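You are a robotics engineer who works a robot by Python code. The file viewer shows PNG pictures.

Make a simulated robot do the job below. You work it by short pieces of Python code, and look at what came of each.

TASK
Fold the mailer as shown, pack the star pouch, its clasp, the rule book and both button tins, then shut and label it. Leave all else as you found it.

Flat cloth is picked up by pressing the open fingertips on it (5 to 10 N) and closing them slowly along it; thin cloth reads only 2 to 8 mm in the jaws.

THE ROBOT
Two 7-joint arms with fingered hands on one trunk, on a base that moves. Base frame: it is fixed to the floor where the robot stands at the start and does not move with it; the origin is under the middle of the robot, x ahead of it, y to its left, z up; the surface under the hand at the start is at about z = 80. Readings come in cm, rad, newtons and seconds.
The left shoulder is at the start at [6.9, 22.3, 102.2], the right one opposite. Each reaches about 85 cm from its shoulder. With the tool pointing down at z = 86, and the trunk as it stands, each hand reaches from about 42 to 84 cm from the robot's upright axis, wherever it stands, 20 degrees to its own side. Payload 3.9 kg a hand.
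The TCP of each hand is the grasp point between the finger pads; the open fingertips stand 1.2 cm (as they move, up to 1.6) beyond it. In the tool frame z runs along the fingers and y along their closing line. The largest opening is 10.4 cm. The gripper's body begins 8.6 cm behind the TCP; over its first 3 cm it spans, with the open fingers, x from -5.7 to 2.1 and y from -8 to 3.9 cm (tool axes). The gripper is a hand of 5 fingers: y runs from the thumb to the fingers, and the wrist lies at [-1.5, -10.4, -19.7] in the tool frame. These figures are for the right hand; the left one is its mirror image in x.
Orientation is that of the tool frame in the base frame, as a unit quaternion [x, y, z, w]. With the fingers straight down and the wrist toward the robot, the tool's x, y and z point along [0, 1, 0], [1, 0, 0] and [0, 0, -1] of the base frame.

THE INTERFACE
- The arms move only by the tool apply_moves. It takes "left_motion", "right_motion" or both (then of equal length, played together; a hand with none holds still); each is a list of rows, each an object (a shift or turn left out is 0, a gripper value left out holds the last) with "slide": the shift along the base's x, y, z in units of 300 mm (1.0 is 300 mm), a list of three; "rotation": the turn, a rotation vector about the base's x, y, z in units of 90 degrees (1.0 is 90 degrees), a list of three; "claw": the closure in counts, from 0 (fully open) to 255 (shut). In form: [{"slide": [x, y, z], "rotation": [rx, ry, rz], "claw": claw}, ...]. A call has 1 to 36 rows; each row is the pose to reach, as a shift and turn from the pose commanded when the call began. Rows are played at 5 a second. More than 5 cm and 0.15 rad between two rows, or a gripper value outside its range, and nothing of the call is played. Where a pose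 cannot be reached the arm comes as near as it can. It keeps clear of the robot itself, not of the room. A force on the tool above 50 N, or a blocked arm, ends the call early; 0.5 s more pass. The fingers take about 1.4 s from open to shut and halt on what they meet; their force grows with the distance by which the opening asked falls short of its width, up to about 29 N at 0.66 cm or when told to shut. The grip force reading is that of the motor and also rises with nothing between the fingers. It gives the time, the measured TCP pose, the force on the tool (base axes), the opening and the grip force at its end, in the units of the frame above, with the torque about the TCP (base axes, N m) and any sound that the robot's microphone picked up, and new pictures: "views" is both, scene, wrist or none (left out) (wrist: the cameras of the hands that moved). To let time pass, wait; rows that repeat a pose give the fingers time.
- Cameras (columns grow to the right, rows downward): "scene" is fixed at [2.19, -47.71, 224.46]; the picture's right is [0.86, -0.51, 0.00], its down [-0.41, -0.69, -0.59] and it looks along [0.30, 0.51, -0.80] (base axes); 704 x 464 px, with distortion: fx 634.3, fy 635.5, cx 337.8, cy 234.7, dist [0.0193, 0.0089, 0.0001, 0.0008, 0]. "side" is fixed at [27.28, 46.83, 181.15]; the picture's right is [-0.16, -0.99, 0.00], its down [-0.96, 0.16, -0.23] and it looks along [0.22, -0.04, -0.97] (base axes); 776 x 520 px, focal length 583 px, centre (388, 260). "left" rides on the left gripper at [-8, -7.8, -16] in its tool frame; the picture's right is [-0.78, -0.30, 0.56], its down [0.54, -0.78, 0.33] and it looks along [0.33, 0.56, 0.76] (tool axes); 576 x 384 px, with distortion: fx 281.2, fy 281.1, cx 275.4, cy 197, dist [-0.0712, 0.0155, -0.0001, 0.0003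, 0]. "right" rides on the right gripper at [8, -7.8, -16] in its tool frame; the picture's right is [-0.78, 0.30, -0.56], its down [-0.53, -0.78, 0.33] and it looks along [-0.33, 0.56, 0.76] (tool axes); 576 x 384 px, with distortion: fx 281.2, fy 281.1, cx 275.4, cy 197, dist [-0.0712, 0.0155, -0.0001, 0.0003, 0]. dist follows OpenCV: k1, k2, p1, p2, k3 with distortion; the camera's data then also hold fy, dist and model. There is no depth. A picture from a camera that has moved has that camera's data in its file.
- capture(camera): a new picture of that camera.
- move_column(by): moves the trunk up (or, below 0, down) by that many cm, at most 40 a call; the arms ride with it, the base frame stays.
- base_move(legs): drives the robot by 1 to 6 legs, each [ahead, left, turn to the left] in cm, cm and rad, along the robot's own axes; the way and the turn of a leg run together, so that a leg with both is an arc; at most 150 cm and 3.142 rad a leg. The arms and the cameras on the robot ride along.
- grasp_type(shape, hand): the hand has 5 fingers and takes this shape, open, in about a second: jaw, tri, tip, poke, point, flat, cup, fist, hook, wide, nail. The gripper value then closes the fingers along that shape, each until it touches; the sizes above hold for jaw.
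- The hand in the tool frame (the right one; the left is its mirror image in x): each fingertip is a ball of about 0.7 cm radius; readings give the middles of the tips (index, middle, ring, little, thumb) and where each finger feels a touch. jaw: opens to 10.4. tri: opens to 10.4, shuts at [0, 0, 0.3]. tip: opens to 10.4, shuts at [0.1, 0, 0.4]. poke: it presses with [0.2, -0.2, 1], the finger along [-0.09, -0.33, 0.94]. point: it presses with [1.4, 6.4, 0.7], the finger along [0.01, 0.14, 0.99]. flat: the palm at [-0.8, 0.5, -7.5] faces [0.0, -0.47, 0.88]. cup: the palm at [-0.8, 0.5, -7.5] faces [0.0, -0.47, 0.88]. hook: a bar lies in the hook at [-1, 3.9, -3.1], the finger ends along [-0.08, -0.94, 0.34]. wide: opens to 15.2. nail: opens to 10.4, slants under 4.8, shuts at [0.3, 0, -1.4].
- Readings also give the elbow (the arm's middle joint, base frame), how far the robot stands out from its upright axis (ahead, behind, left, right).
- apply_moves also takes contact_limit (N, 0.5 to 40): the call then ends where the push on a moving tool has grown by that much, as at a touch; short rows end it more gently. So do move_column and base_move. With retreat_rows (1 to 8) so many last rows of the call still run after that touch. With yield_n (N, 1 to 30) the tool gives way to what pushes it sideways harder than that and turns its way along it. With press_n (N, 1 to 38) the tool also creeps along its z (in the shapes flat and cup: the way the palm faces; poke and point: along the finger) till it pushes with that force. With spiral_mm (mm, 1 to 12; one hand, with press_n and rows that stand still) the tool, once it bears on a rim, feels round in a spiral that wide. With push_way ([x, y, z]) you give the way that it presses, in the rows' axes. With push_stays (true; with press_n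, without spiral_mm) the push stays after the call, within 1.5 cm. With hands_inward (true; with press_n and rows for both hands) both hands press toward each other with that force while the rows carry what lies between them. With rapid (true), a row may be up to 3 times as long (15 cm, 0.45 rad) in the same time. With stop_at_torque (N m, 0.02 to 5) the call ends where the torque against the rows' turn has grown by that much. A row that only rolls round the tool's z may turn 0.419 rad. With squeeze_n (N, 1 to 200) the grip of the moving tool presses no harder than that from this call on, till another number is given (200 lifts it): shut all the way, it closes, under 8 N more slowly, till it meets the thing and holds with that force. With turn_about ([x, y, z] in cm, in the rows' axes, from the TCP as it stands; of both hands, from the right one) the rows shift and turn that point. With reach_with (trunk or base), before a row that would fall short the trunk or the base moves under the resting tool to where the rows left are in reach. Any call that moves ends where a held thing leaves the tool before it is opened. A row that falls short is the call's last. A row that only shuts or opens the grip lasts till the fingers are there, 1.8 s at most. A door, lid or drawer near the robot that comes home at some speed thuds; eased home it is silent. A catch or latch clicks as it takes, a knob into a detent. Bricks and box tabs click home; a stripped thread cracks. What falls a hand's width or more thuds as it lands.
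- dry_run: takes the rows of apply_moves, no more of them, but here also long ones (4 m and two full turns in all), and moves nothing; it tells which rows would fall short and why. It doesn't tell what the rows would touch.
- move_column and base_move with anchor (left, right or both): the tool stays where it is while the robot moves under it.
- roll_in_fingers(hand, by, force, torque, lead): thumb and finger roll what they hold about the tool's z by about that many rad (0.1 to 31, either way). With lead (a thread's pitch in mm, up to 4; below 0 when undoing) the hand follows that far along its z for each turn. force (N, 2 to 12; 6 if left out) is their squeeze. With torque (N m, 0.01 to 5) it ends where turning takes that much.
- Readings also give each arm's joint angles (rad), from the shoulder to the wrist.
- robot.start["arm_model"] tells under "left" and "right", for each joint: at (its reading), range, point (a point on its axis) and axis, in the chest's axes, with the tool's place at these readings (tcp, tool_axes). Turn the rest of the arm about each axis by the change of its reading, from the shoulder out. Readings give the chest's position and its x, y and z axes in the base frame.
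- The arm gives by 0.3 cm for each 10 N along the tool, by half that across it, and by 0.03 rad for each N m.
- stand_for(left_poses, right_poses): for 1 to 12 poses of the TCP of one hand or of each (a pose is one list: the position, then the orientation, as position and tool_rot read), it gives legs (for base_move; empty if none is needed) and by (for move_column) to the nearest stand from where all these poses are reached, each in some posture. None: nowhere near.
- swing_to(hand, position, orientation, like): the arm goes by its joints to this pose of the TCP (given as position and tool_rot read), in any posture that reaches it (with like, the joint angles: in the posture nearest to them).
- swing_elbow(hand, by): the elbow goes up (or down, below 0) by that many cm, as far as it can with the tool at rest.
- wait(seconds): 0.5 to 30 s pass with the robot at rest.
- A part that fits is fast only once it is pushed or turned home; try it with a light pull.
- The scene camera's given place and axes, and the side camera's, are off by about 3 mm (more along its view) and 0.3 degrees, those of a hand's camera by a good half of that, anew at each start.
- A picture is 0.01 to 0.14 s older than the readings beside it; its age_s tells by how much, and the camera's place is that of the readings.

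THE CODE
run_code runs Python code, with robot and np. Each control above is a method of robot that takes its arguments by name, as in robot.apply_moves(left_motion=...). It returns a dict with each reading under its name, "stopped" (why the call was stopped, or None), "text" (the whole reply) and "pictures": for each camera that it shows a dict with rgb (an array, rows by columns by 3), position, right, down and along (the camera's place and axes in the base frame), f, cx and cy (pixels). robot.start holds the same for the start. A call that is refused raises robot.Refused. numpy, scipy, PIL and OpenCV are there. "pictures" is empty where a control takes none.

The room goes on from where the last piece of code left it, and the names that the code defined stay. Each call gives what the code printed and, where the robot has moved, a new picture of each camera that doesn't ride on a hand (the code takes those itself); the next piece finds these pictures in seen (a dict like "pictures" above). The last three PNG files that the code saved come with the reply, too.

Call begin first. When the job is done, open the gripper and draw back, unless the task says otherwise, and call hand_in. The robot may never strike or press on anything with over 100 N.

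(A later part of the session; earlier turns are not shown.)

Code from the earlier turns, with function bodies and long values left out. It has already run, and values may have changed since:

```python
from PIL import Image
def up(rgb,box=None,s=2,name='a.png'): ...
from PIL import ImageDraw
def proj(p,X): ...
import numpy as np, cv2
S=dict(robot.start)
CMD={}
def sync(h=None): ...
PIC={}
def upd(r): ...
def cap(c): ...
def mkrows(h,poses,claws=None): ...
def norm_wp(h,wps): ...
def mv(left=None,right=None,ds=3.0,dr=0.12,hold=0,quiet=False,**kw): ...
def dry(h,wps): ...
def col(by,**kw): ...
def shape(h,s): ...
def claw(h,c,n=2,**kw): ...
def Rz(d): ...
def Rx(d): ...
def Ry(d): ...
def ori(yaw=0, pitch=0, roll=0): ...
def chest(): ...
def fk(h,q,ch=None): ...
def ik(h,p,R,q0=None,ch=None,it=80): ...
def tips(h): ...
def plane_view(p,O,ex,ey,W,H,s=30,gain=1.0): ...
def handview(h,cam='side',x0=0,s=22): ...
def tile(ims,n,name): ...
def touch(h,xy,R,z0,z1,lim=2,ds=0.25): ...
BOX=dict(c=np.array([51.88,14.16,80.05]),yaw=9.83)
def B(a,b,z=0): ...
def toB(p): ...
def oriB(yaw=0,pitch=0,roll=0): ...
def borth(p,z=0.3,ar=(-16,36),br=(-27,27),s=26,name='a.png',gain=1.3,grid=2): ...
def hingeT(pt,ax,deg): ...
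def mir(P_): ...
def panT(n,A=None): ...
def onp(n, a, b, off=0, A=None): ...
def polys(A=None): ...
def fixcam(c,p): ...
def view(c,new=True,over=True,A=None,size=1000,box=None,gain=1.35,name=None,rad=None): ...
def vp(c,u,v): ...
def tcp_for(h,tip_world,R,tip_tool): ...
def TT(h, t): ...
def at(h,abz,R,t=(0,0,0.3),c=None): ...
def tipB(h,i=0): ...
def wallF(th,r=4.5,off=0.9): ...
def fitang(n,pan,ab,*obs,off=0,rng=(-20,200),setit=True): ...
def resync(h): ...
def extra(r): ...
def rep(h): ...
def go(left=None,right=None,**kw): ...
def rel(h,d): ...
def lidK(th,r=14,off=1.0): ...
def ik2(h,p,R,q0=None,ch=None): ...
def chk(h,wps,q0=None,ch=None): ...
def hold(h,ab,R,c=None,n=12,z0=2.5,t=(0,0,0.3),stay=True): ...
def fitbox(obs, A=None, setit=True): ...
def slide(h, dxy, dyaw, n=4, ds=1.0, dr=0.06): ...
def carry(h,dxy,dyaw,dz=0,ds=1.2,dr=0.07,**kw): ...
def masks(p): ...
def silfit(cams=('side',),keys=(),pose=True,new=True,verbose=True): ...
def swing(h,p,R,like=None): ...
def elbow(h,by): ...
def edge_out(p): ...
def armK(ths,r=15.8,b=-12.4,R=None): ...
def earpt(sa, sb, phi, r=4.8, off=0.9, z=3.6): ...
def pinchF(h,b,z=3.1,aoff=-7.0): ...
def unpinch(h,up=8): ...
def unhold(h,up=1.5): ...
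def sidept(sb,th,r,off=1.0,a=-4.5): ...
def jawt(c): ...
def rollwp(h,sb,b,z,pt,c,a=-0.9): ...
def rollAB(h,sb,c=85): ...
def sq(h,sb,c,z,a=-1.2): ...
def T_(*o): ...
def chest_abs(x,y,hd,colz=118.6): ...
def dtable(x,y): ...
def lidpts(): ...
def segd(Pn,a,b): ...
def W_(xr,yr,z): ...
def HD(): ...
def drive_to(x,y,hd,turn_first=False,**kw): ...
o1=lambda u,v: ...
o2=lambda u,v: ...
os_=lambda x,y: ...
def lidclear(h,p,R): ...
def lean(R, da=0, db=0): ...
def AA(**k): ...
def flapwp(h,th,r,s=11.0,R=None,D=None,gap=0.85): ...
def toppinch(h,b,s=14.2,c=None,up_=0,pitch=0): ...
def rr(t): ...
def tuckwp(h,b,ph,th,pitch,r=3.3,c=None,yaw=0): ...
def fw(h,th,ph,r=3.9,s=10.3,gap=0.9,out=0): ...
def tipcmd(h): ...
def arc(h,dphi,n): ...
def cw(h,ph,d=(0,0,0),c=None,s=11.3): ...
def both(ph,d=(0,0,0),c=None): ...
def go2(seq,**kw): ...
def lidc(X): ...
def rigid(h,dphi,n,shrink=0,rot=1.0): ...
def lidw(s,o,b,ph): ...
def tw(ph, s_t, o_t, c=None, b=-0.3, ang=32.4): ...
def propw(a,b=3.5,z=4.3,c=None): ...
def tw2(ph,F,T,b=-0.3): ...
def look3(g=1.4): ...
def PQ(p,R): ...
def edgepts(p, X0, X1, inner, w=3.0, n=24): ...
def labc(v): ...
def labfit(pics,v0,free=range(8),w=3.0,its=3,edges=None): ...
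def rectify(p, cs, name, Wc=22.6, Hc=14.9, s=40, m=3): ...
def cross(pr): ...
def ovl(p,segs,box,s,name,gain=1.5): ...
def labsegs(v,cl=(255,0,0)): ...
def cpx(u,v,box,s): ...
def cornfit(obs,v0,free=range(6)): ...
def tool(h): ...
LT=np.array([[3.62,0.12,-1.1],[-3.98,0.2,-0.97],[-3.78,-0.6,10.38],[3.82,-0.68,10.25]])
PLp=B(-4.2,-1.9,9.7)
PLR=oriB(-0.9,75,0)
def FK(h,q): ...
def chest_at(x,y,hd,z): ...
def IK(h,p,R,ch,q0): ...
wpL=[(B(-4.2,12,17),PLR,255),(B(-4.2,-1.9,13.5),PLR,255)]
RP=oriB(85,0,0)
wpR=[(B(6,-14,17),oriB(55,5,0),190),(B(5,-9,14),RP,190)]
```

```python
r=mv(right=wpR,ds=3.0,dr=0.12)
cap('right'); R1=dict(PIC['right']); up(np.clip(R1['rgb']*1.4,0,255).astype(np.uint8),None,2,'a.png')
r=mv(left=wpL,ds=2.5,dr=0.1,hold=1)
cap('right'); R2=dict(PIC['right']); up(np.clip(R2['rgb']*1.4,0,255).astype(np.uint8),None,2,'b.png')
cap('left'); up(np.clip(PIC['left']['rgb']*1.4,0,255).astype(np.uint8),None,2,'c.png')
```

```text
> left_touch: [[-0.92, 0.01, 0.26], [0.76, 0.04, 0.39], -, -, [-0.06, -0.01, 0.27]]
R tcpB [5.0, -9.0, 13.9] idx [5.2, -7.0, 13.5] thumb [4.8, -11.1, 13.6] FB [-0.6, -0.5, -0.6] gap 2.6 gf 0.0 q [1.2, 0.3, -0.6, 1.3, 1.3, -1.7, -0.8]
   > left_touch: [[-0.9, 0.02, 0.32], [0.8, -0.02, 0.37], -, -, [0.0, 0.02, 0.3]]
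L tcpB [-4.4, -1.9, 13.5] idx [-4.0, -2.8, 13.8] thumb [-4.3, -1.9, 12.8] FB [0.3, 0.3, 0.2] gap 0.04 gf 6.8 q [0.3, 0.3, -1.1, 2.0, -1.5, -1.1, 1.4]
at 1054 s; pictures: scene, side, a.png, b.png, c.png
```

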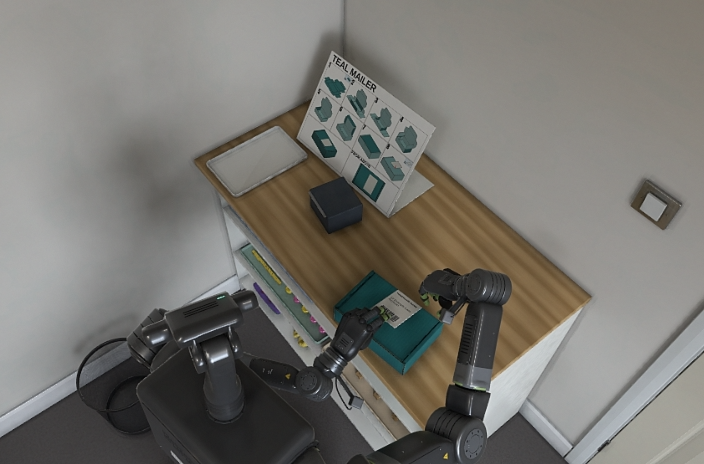

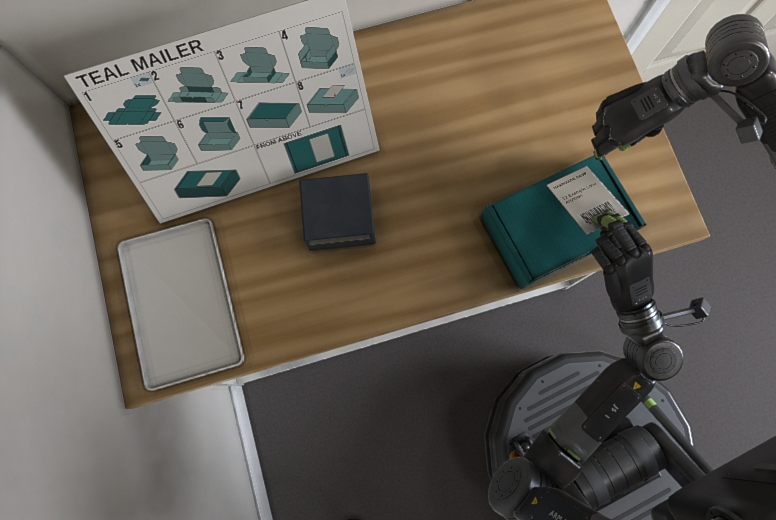

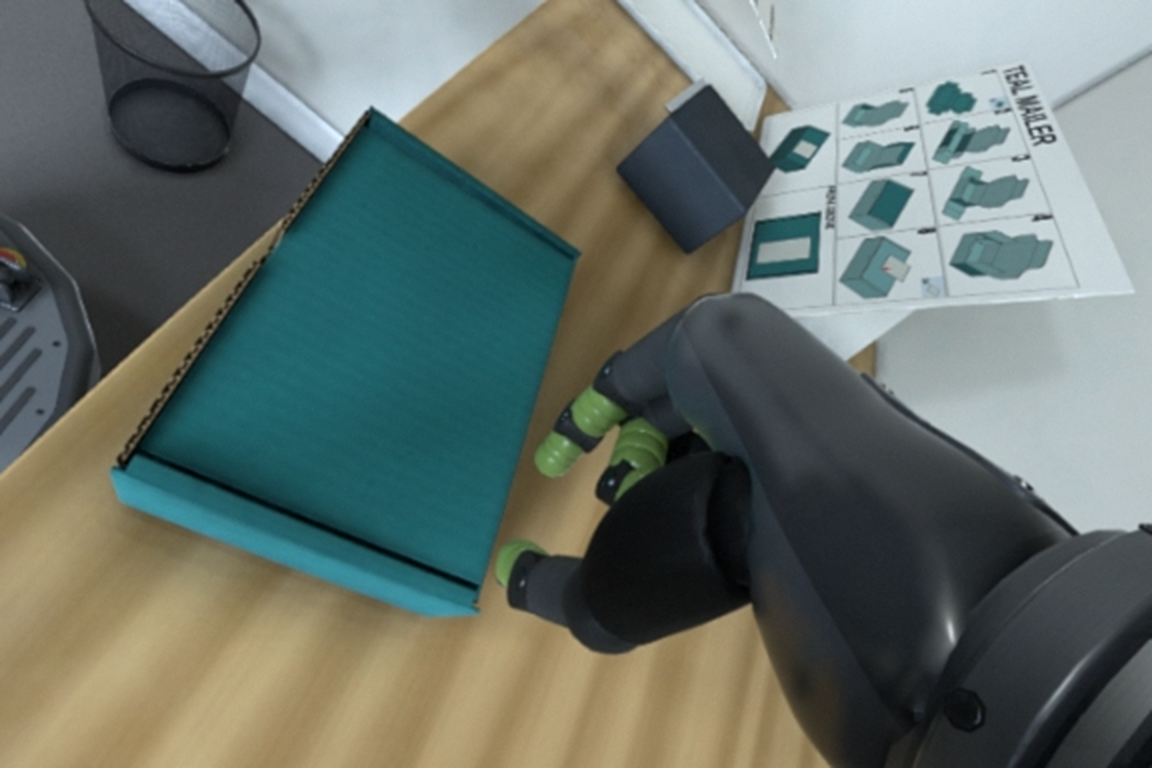

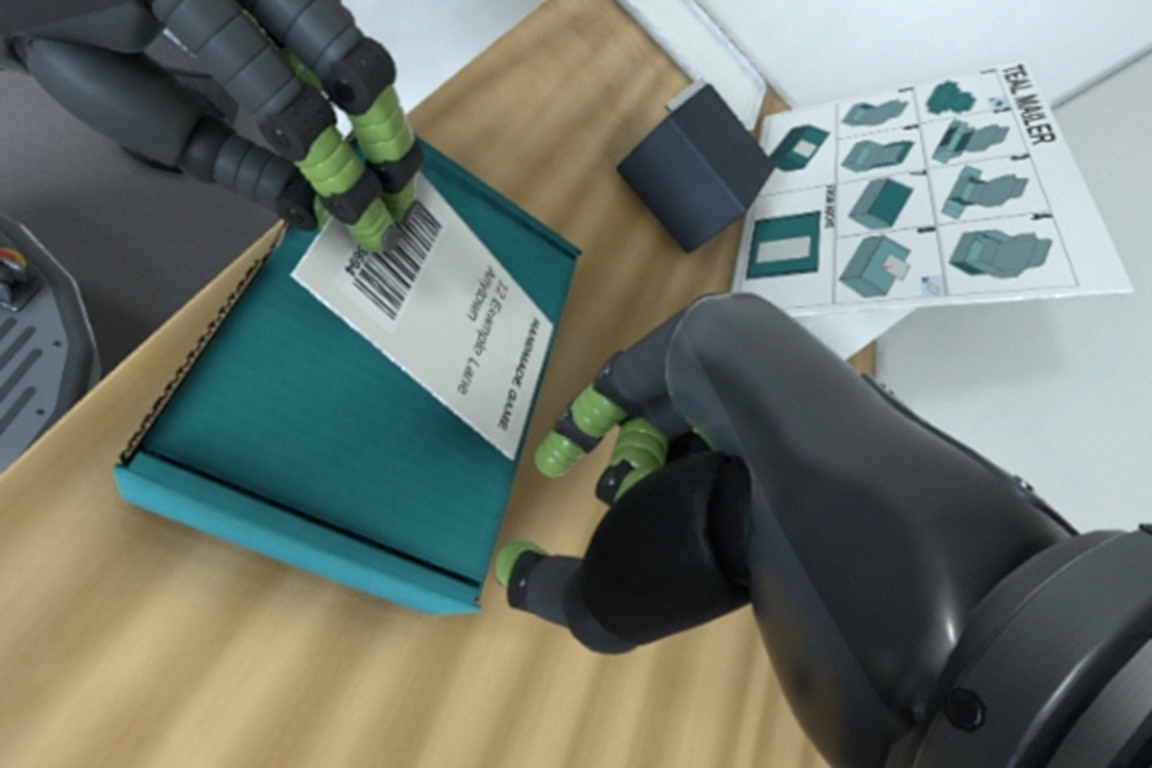

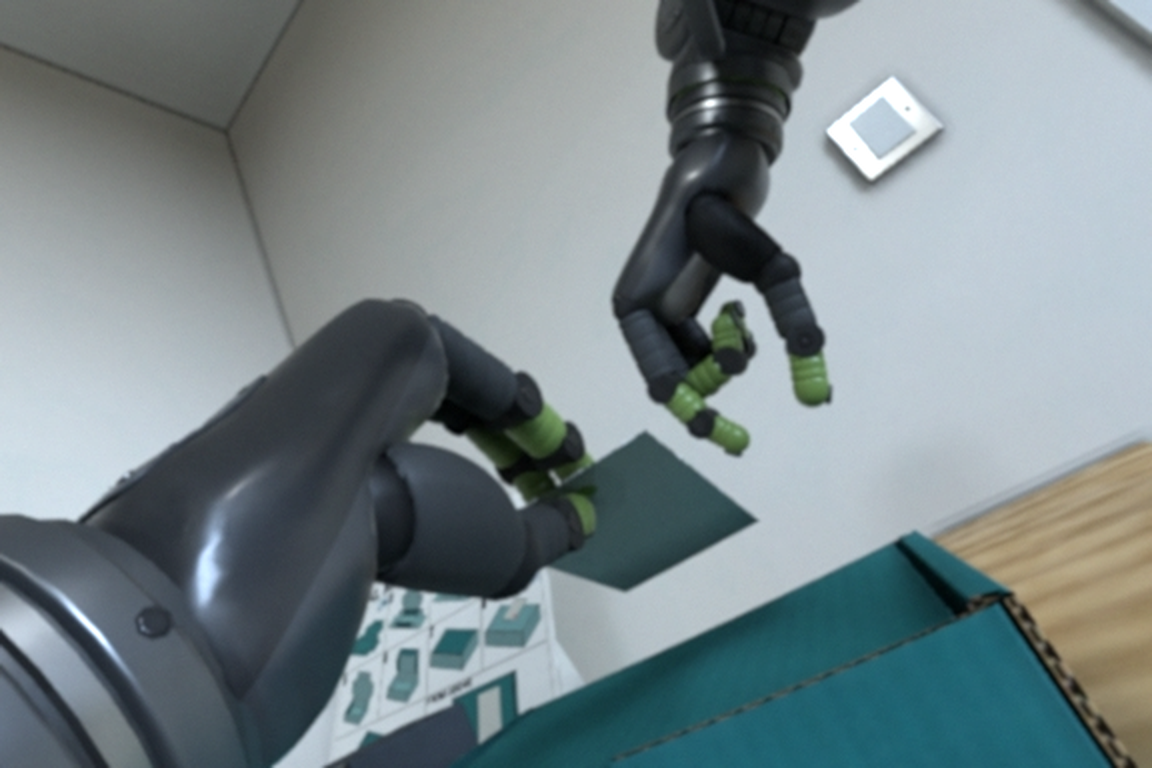

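```python
cap('side'); S2=dict(PIC['side']); L6=dict(PIC['left'])
p,R=tool('left'); Cw=p+R.apply(LT); print(np.round([toB(c) for c in Cw],2))
cen=Cw.mean(0)
vv=labfit([R2,S2],[*cen,BOX['yaw'],19,0,11.4,7.6],free=range(6),w=5,edges=[(1,2,3),(1,2,3)])
print(np.round([toB(c) for c in labc(vv)],2))
def orthoB(p,z,name,s=40,gain=1.5,ar=(-10,10),br=(-13,13),segs=()):
    a=np.arange(ar[1],ar[0],-1/s); b=np.arange(br[1],br[0],-1/s); Bb,Aa=np.meshgrid(b,a)
    zz=z(Aa) if callable(z) else np.full(Aa.shape,z)
    X=BOX['c']+Rz(BOX['yaw']).apply(np.stack([Aa.ravel(),Bb.ravel(),zz.ravel()],1))
    uv=np.nan_to_num(proj(p,X),nan=-10).astype(np.float32)
    im=cv2.remap(p['rgb'],uv[:,0].reshape(Aa.shape),uv[:,1].reshape(Aa.shape),cv2.INTER_CUBIC)
    I=Image.fromarray(np.clip(im*gain,0,255).astype(np.uint8)); d=ImageDraw.Draw(I,'RGBA')
    for x in range(int(ar[0]),int(ar[1])+1,2): d.line([(0,(ar[1]-x)*s),(I.width,(ar[1]-x)*s)],fill=(255,255,0,50)); d.text((2,(ar[1]-x)*s),str(x),fill=(255,255,0,255))
    for y in range(int(br[0])+1,int(br[1])+1,2): d.line([((br[1]-y)*s,0),((br[1]-y)*s,I.height)],fill=(255,255,0,50)); d.text(((br[1]-y)*s+2,2),str(y),fill=(255,255,0,255))
    tg=[(5.7,1.9),(5.7,-5.7),(-5.7,-5.7),(-5.7,1.9),(5.7,1.9)]
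    d.line([((br[1]-y)*s,(ar[1]-x)*s) for x,y in tg],fill=(255,0,0,200))
    I.save(name)
orthoB(R1,6.5,'a.png'); orthoB(S2,6.5,'b.png')
```

```text
[[-5.4   1.78 13.93]
 [-5.37 -5.83 13.95]
 [ 5.39 -5.78 10.26]
 [ 5.36  1.82 10.24]]
lab [52.81, 10.24, 91.75, 16.4, 20.67, -0.27, 11.4, 7.6] rms 0.053 142
[[-5.15  1.59 13.69]
 [-5.21 -6.01 13.73]
 [ 5.46 -6.11  9.7 ]
 [ 5.51  1.49  9.67]]
at 1054 s; pictures: a.png, b.png
```

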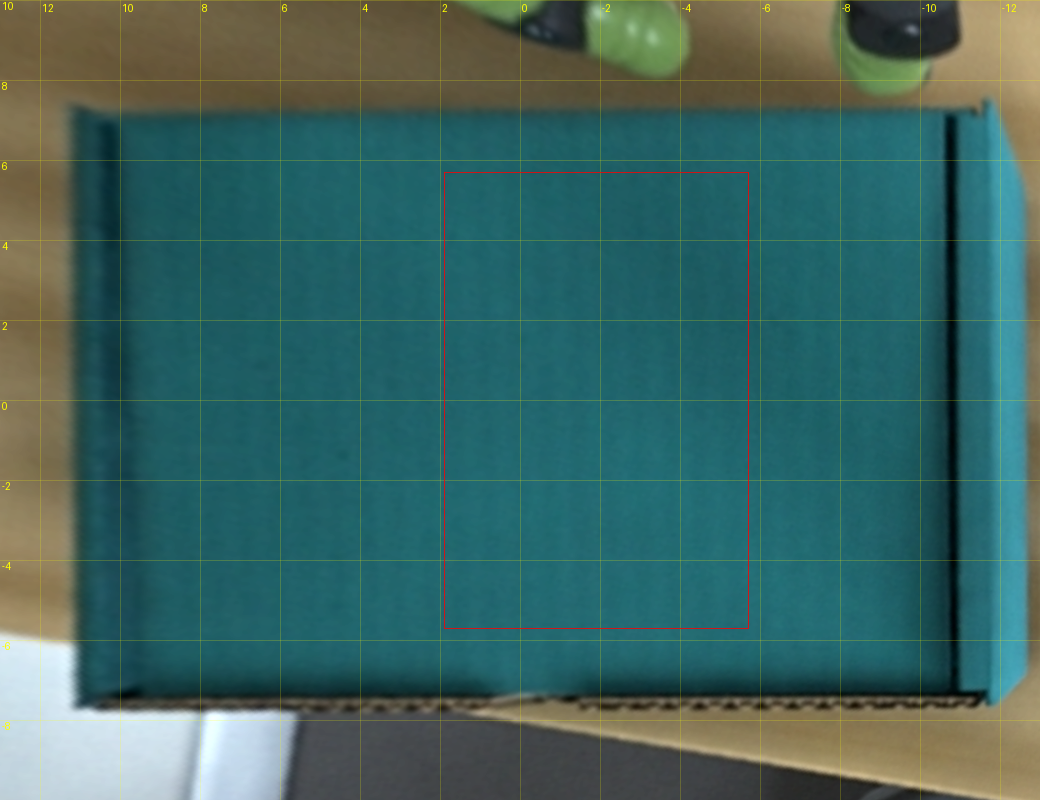

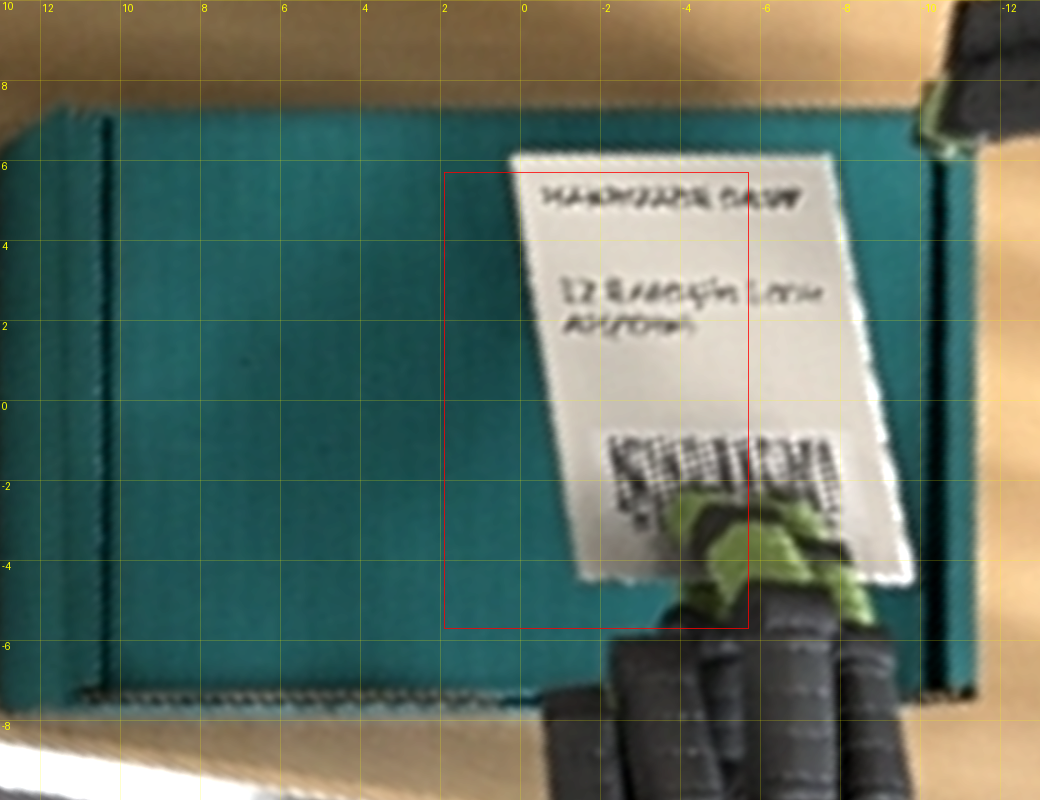

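```python
r=mv(left=[rel('left',(0.05,0.15,-2.8))],ds=0.5,contact_limit=3)
def lookL(w=5):
    global R2,S2,vv
    cap('right'); R2=dict(PIC['right']); cap('side'); S2=dict(PIC['side']); cap('left')
    p,R=tool('left'); Cw=p+R.apply(LT); print(np.round([toB(c) for c in Cw],2).tolist())
    up(np.clip(R2['rgb']*1.4,0,255).astype(np.uint8),(30,30,330,320),3.5,'a.png')
    up(np.clip(PIC['left']['rgb']*1.6,0,255).astype(np.uint8),(190,170,530,384),3.3,'b.png')
    orthoB(S2,6.35,'c.png')
lookL()
vv[2]-=2.8
vv=labfit([R2,S2],vv,free=range(6),w=5,edges=[(1,2,3),(1,2,3)])
print(np.round([toB(c) for c in labc(vv)],2).tolist())
```

```text
> left_touch: [[-0.98, -0.04, 0.3], [0.9, -0.07, 0.25], -, -, [-0.13, -0.06, 0.37]]
L tcpB [-4.2, -1.8, 10.7] idx [-3.8, -2.8, 11.0] thumb [-4.2, -1.9, 10.1] FB [0.5, -0.5, -0.8] gap 0.04 gf 7.1 q [0.3, 0.3, -1.1, 1.9, -1.6, -1.1, 1.5]
[[-5.22, 1.81, 11.12], [-5.19, -5.79, 11.14], [5.57, -5.74, 7.45], [5.54, 1.86, 7.43]]
lab [52.93, 10.39, 88.88, 16.77, 21.33, -0.78, 11.4, 7.6] rms 0.055 142
[[-5.01, 1.67, 10.85], [-4.99, -5.93, 10.95], [5.63, -5.96, 6.8], [5.61, 1.64, 6.7]]
at 1055 s; pictures: scene, side, a.png, b.png, c.png
```

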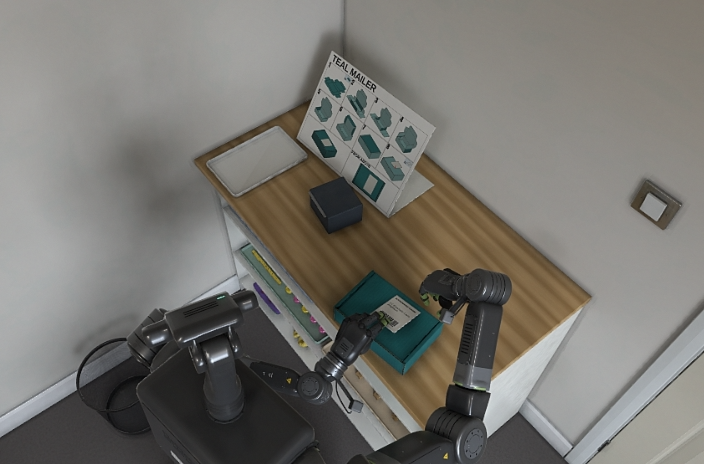

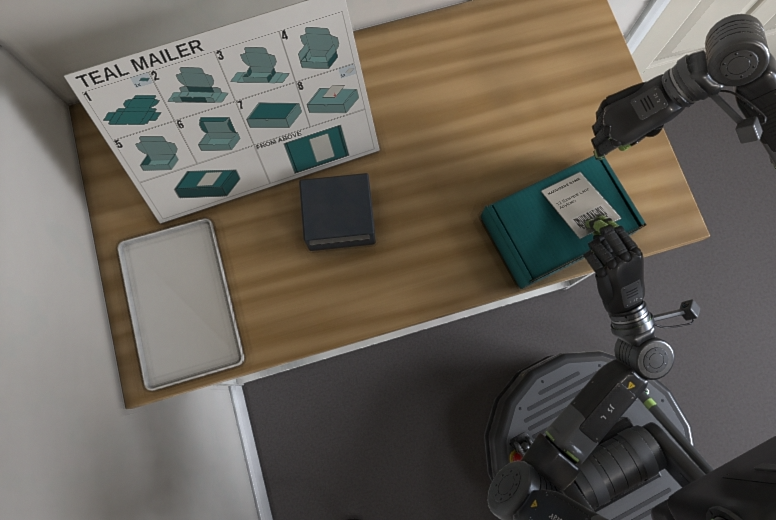

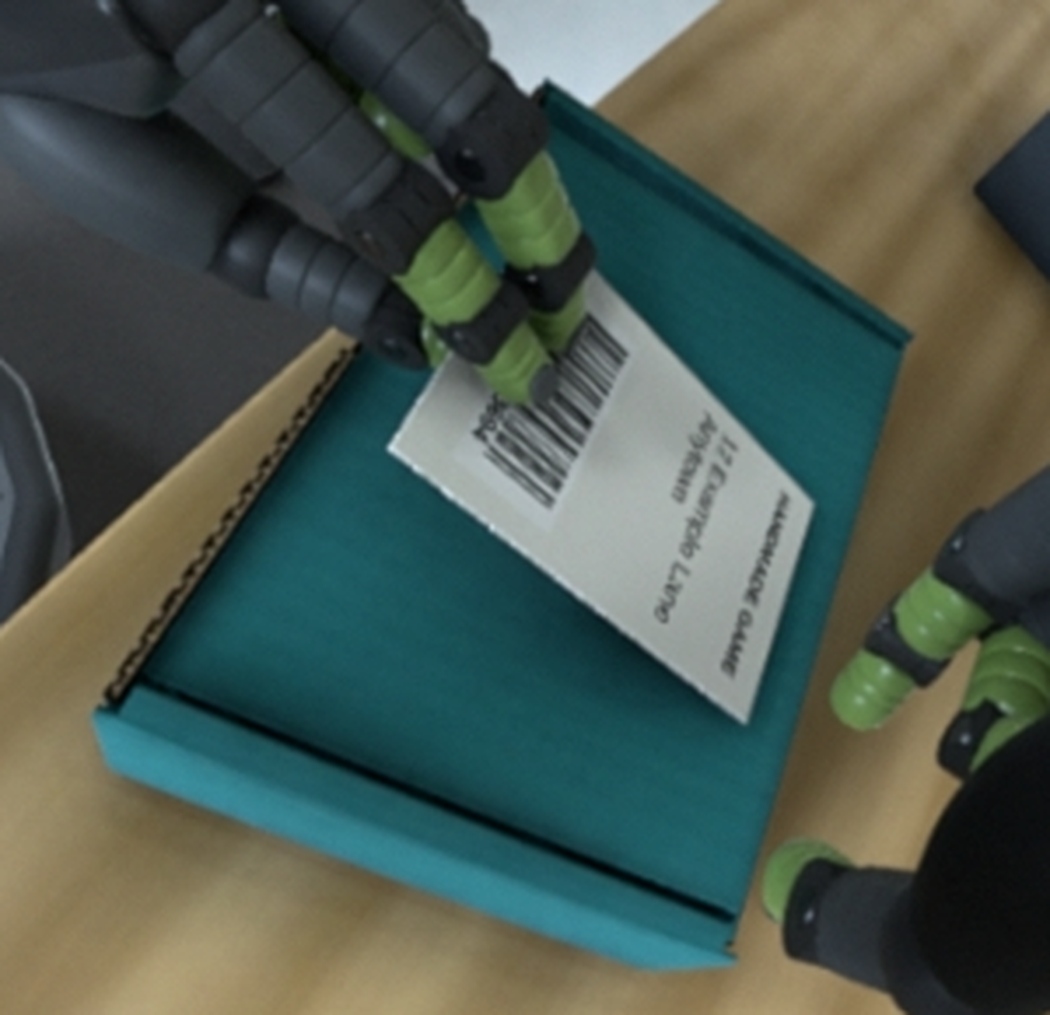

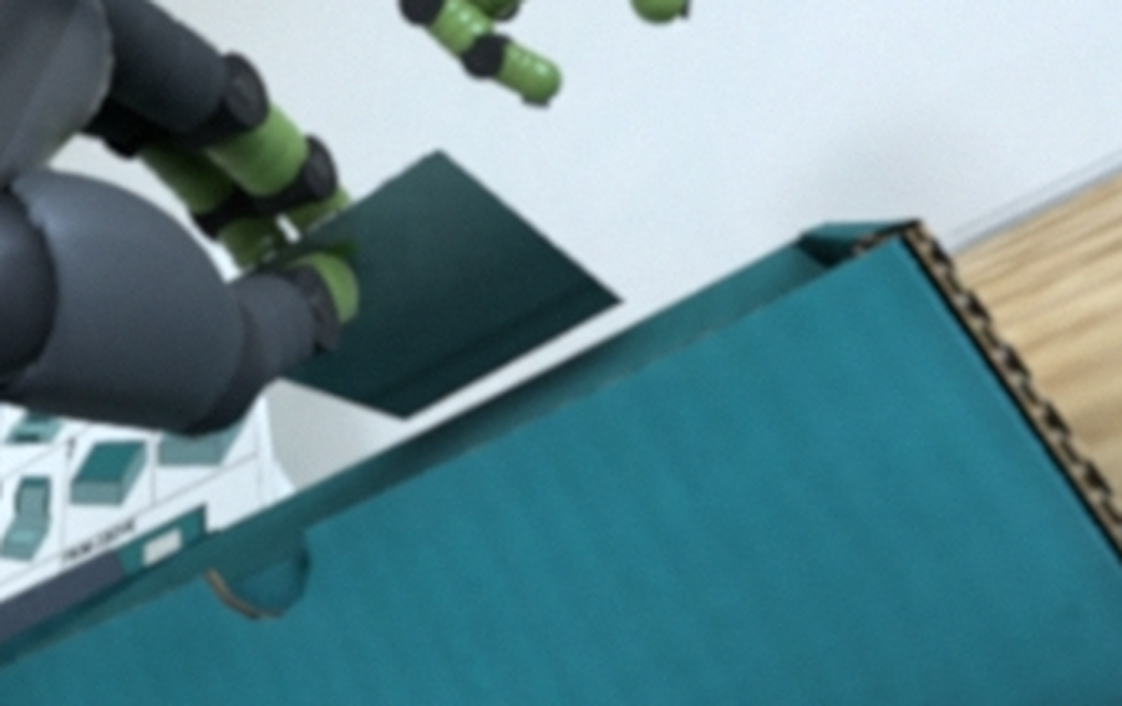

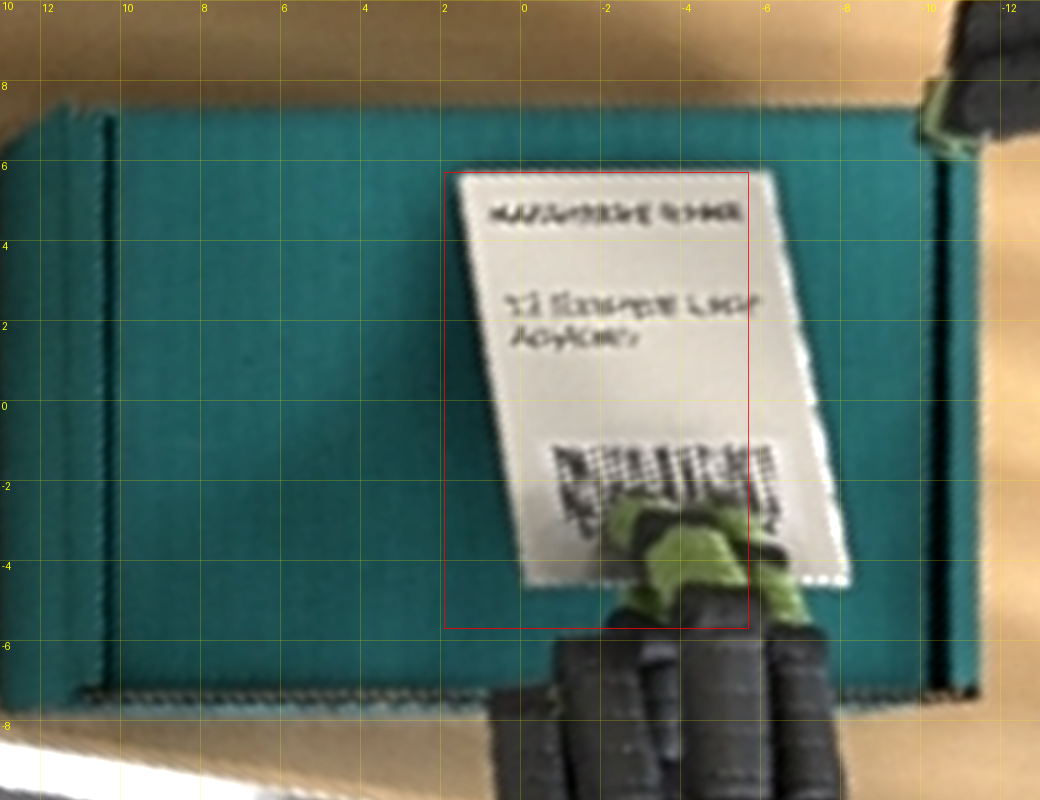

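```python
p0,R0=CMD['left']; fe=np.array([0,-0.64,10.3]); Fe=p0+R0.apply(fe)
R1_=oriB(-0.9,79,0)
Fe1=Fe+Rz(BOX['yaw']).apply([-0.05,0.0,-0.7])
r=mv(left=[(Fe1-R1_.apply(fe),R1_,255)],ds=0.25,dr=0.015,contact_limit=2.5)
print(r['stopped'],r.get('heard'))
lookL()
```

```text
> left_touch: [[-0.94, -0.03, 0.37], [0.87, -0.02, 0.26], -, -, [-0.04, -0.09, 0.31]]
L tcpB [-4.6, -1.9, 9.2] idx [-4.1, -2.8, 9.5] thumb [-4.4, -1.9, 8.5] FB [-0.5, 0.5, 0.5] gap 0.04 gf 6.7 q [0.3, 0.3, -1.2, 1.8, -1.7, -1.2, 1.7]
None None
[[-5.54, 1.78, 9.52], [-5.54, -5.83, 9.58], [5.44, -5.82, 6.57], [5.43, 1.78, 6.52]]
at 1057 s; pictures: scene, side, a.png, b.png, c.png
```

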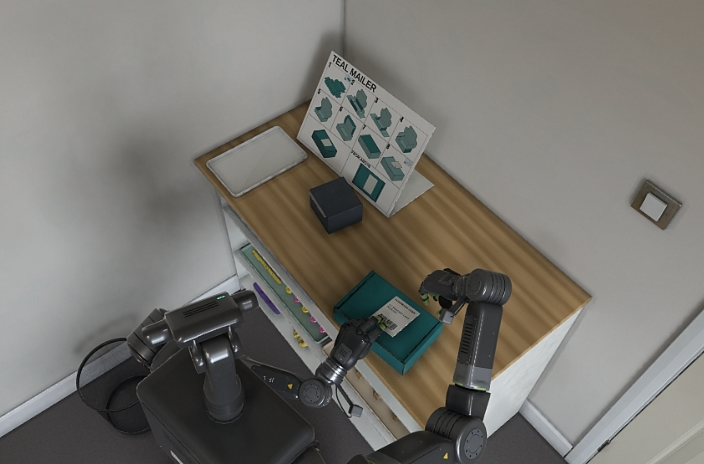

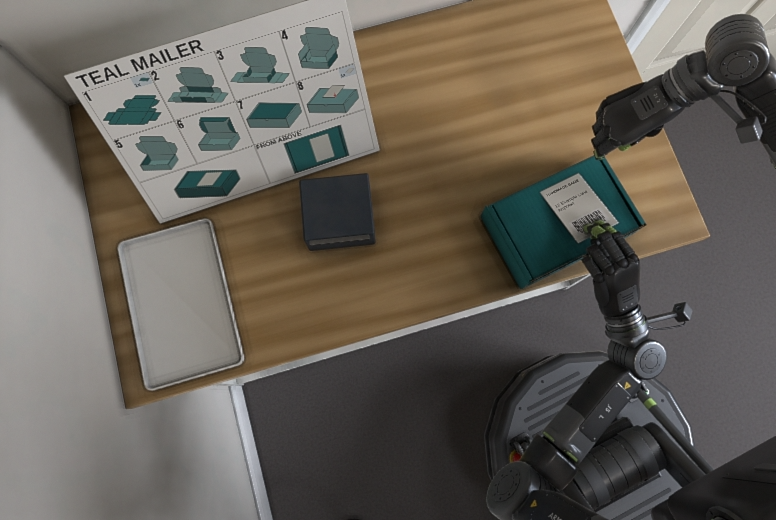

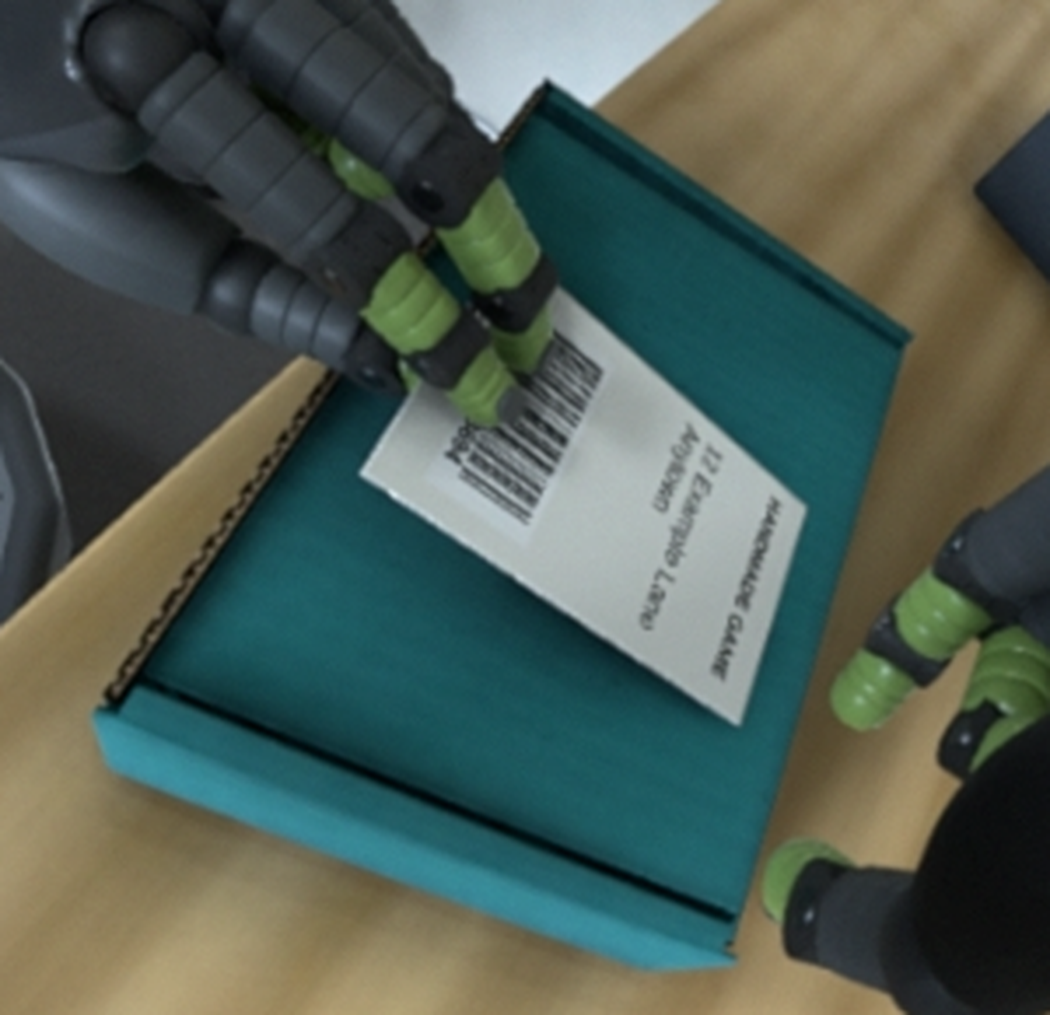

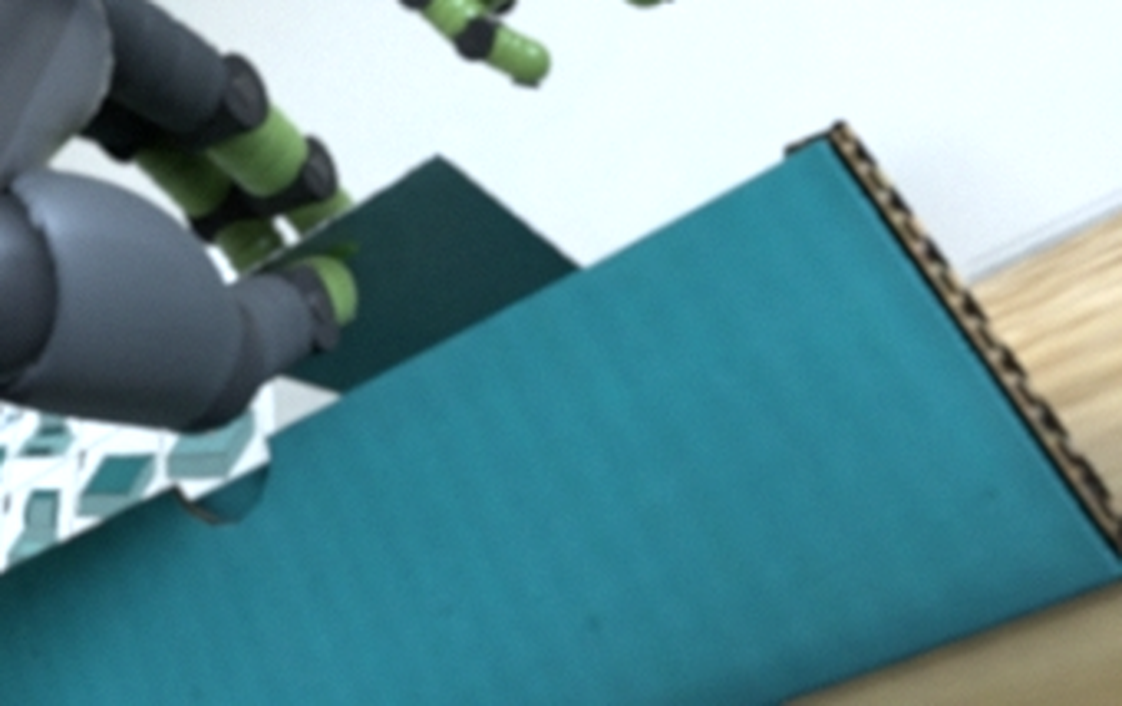

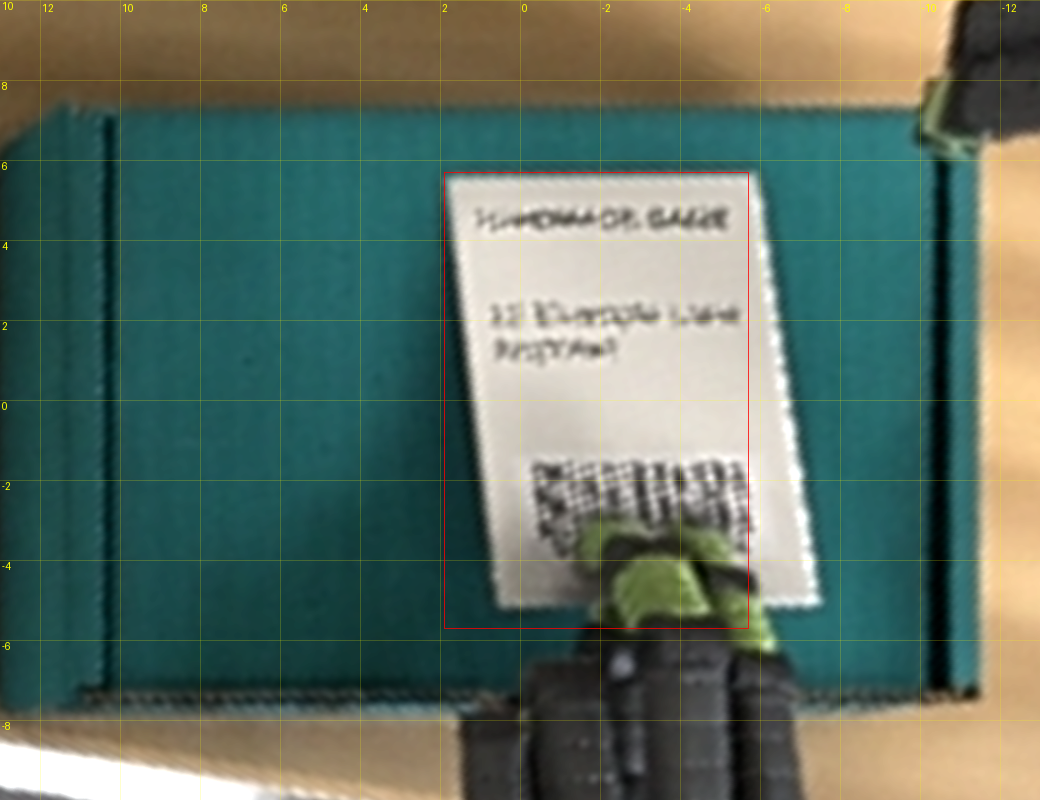

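```python
r=mv(right=[(B(4.3,-2.0,12),RP,190),(B(4.3,-2.0,8.7),RP,190)],ds=1.5)
r=mv(right=[(B(4.3,-2.0,7.2),RP,190)],ds=0.12,contact_limit=1.8)
print(r['stopped'],r.get('heard'),r.get('right_touch'),r.get('left_touch'))
lookL()
```

```text
> left_touch: [[-0.9, -0.14, 0.35], [1.0, -0.03, 0.21], -, -, [-0.06, -0.06, 0.37]]
R tcpB [4.2, -2.3, 8.5] idx [4.4, -0.2, 8.1] thumb [4.0, -4.4, 8.3] FB [0.6, -1.1, 0.4] gap 2.6 gf 0.1 q [1.1, 0.2, -0.7, 1.3, 1.2, -1.5, -0.7]
   > left_touch: [[-0.95, -0.09, 0.36], [1.01, -0.11, 0.35], -, -, [0.0, -0.1, 0.33]]
   > right_touch: [-, -, -, -, [0.29, -2.43, 1.18]]
   > stopped in row 9 (right hand): the force on the tool changed by as much as was asked; the commanded pose now lies on the row's line, as far along as the tool got
R tcpB [4.2, -2.2, 8.0] idx [4.4, -0.2, 7.6] thumb [4.1, -4.3, 7.6] FB [0.4, 0.4, 3.1] gap 2.54 gf 0.0 q [1.1, 0.2, -0.7, 1.3, 1.2, -1.5, -0.8]
stopped in row 9 (right hand): the force on the tool changed by as much as was asked; the commanded pose now lies on the row's line, as far along as the tool got None [None, None, None, None, [0.29, -2.43, 1.18]] [[-0.95, -0.09, 0.36], [1.01, -0.11, 0.35], None, None, [0.0, -0.1, 0.33]]
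[[-5.56, 1.8, 9.55], [-5.55, -5.8, 9.59], [5.43, -5.78, 6.6], [5.42, 1.82, 6.55]]
at 1061 s; pictures: scene, side, a.png, b.png, c.png
```

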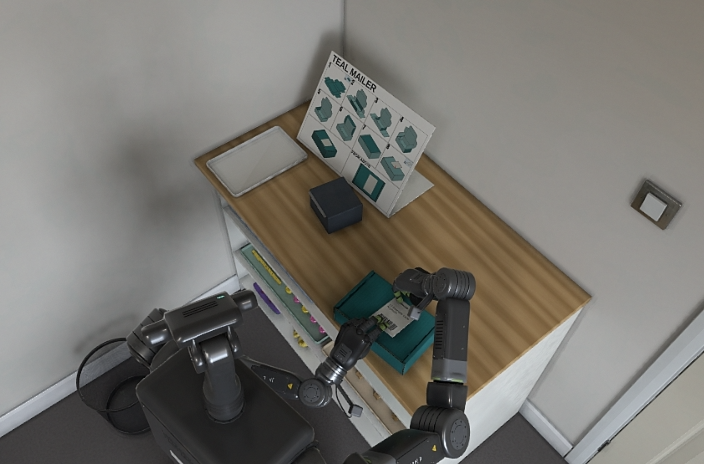

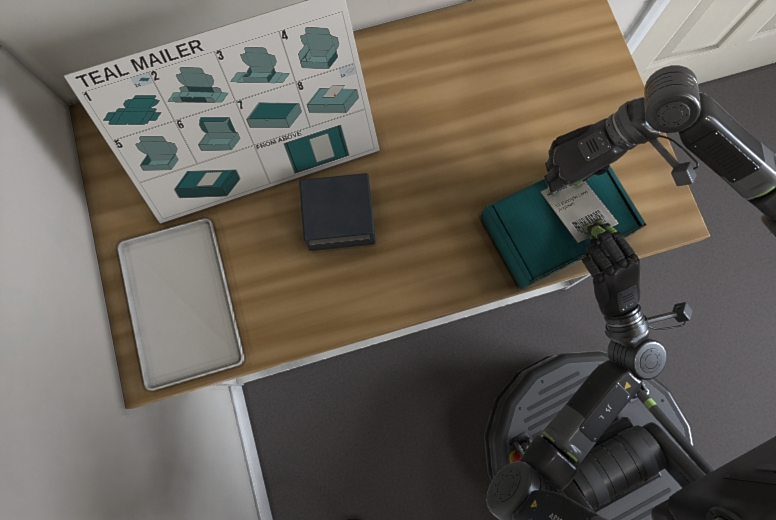

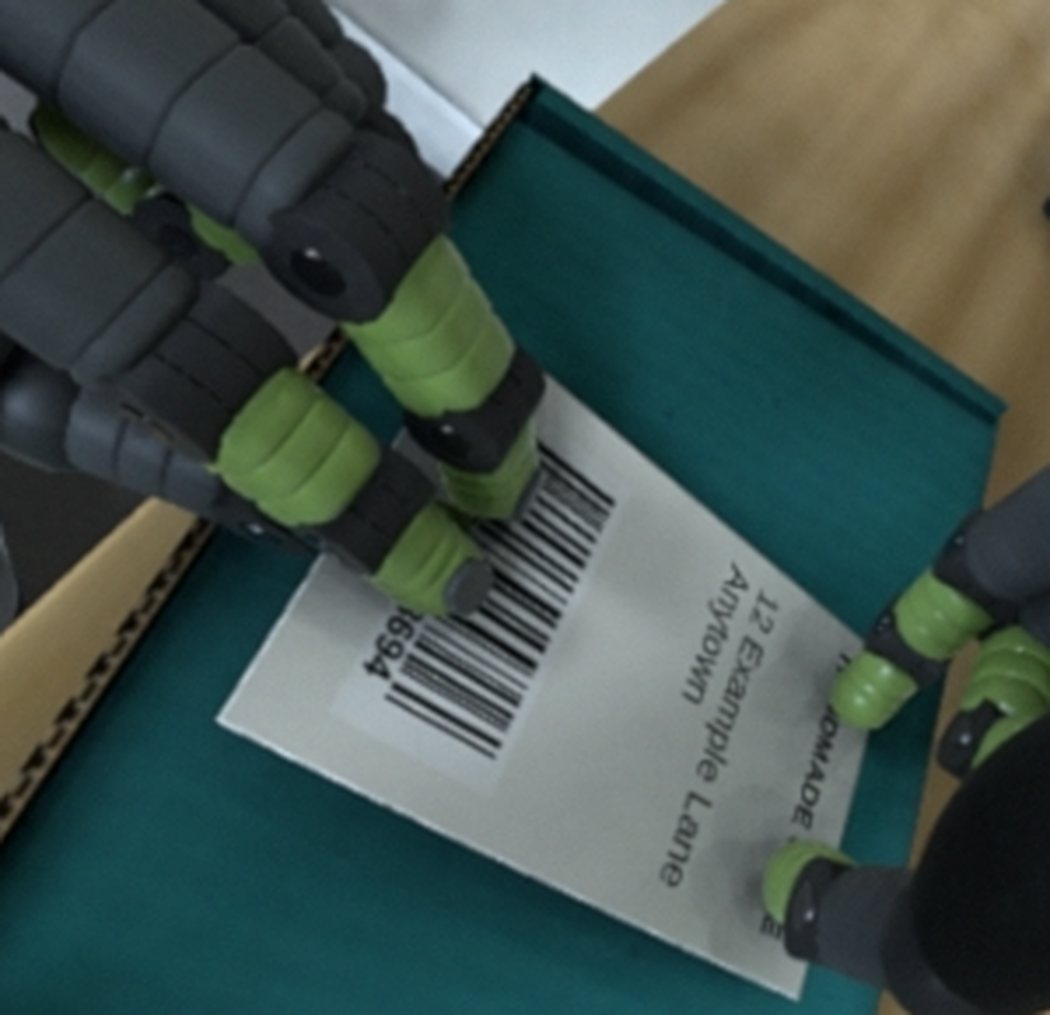

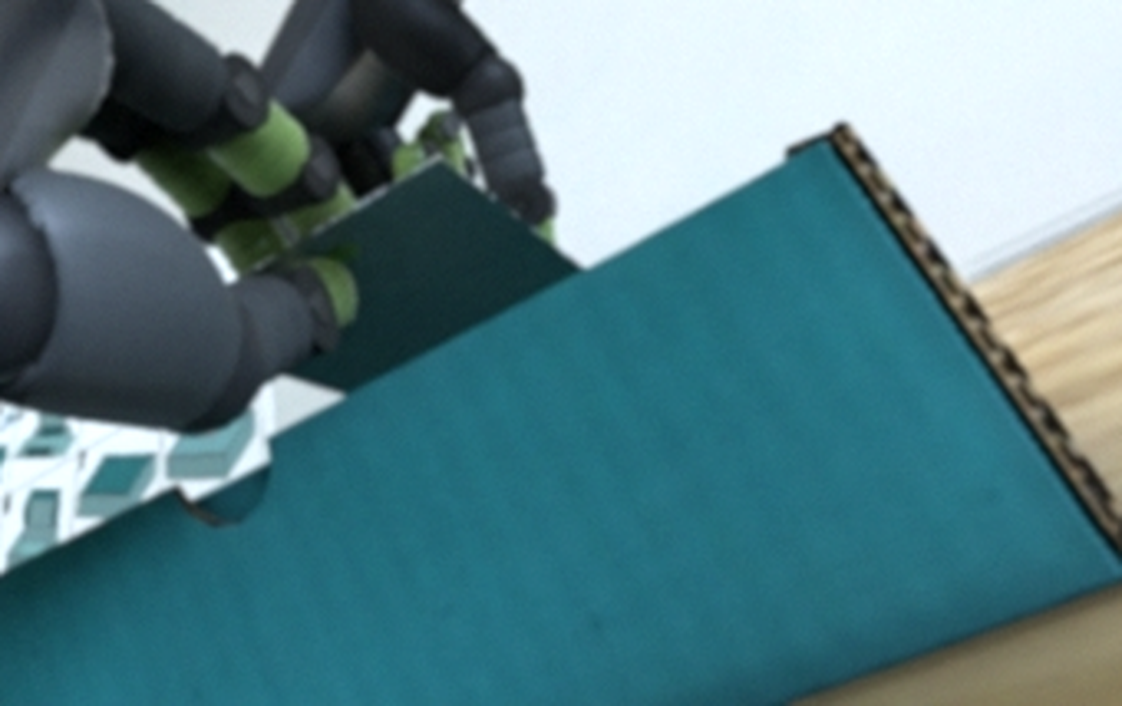

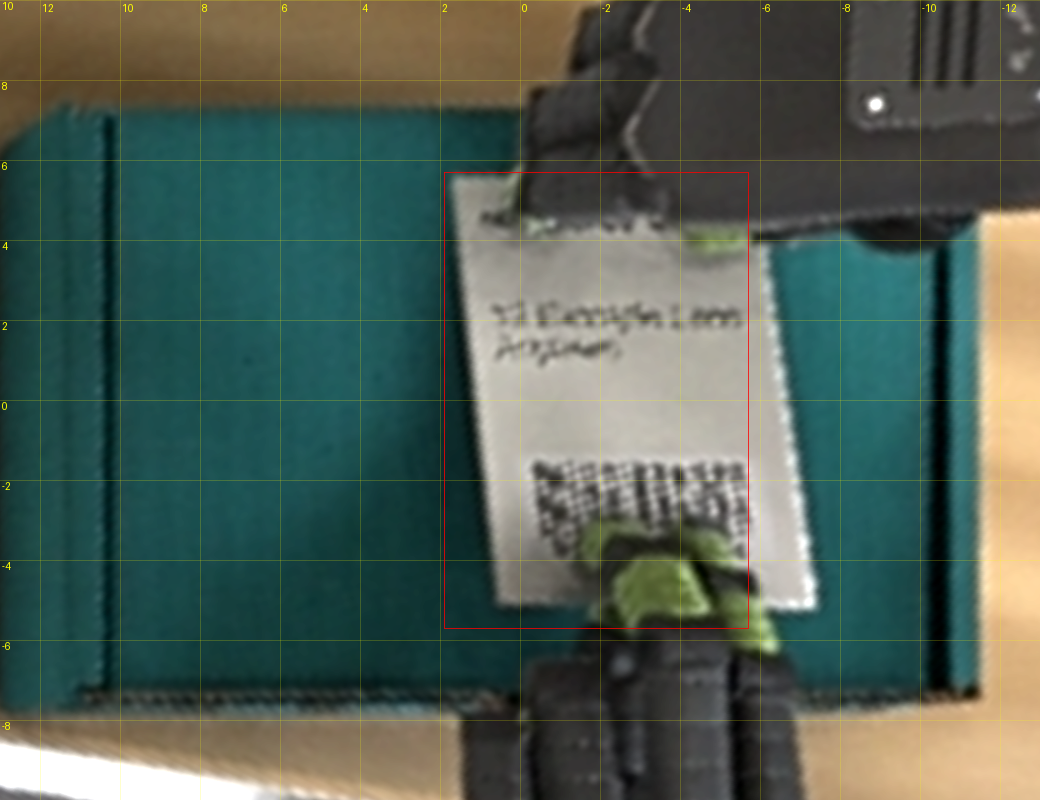

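```python
rows=[{'slide':[0,0,0],'rotation':[0,0,0]}]*6
r=upd(robot.apply_moves(right_motion=rows,press_n=3,push_stays=True))
print(r['stopped'],r.get('right_touch'),r.get('right_mean force'),toB(np.array(r['right_position'])))
sync('right')
p0,R0=CMD['left']
r=mv(left=[(p0+[0,0,0.15],R0,230)],hold=3)
print(r.get('right_touch'),r.get('right_contact_force'),r.get('left_touch'))
lookL()
```

```text
None [None, None, None, None, [0.26, -2.09, 1.16]] [0.69, 0.33, 2.31] [ 4.2271166  -2.27246552  7.96      ]
   > left_mean force: [-0.24, -0.44, -0.38]
   > left_touch: [-, -, -, -, [-0.06, -0.69, 0.3]]
   > right_mean force: [0.57, 1.17, 2.91]
   > right_still pressing with: 3
   > right_touch: [-, -, -, -, [0.37, -2.52, 1.23]]
L tcpB [-4.6, -1.9, 9.4] idx [-3.9, -2.8, 10.4] thumb [-4.6, -2.0, 8.0] FB [0.1, 0.6, -0.4] gap 1.22 gf 0.1 q [0.3, 0.3, -1.2, 1.8, -1.7, -1.2, 1.7]
[None, None, None, None, [0.37, -2.52, 1.23]] [-0.5, 1.8, 3.6] [None, None, None, None, [-0.06, -0.69, 0.3]]
[[-5.55, 1.75, 9.77], [-5.54, -5.85, 9.83], [5.43, -5.85, 6.82], [5.42, 1.75, 6.77]]
at 1064 s; pictures: scene, side, a.png, b.png, c.png
```

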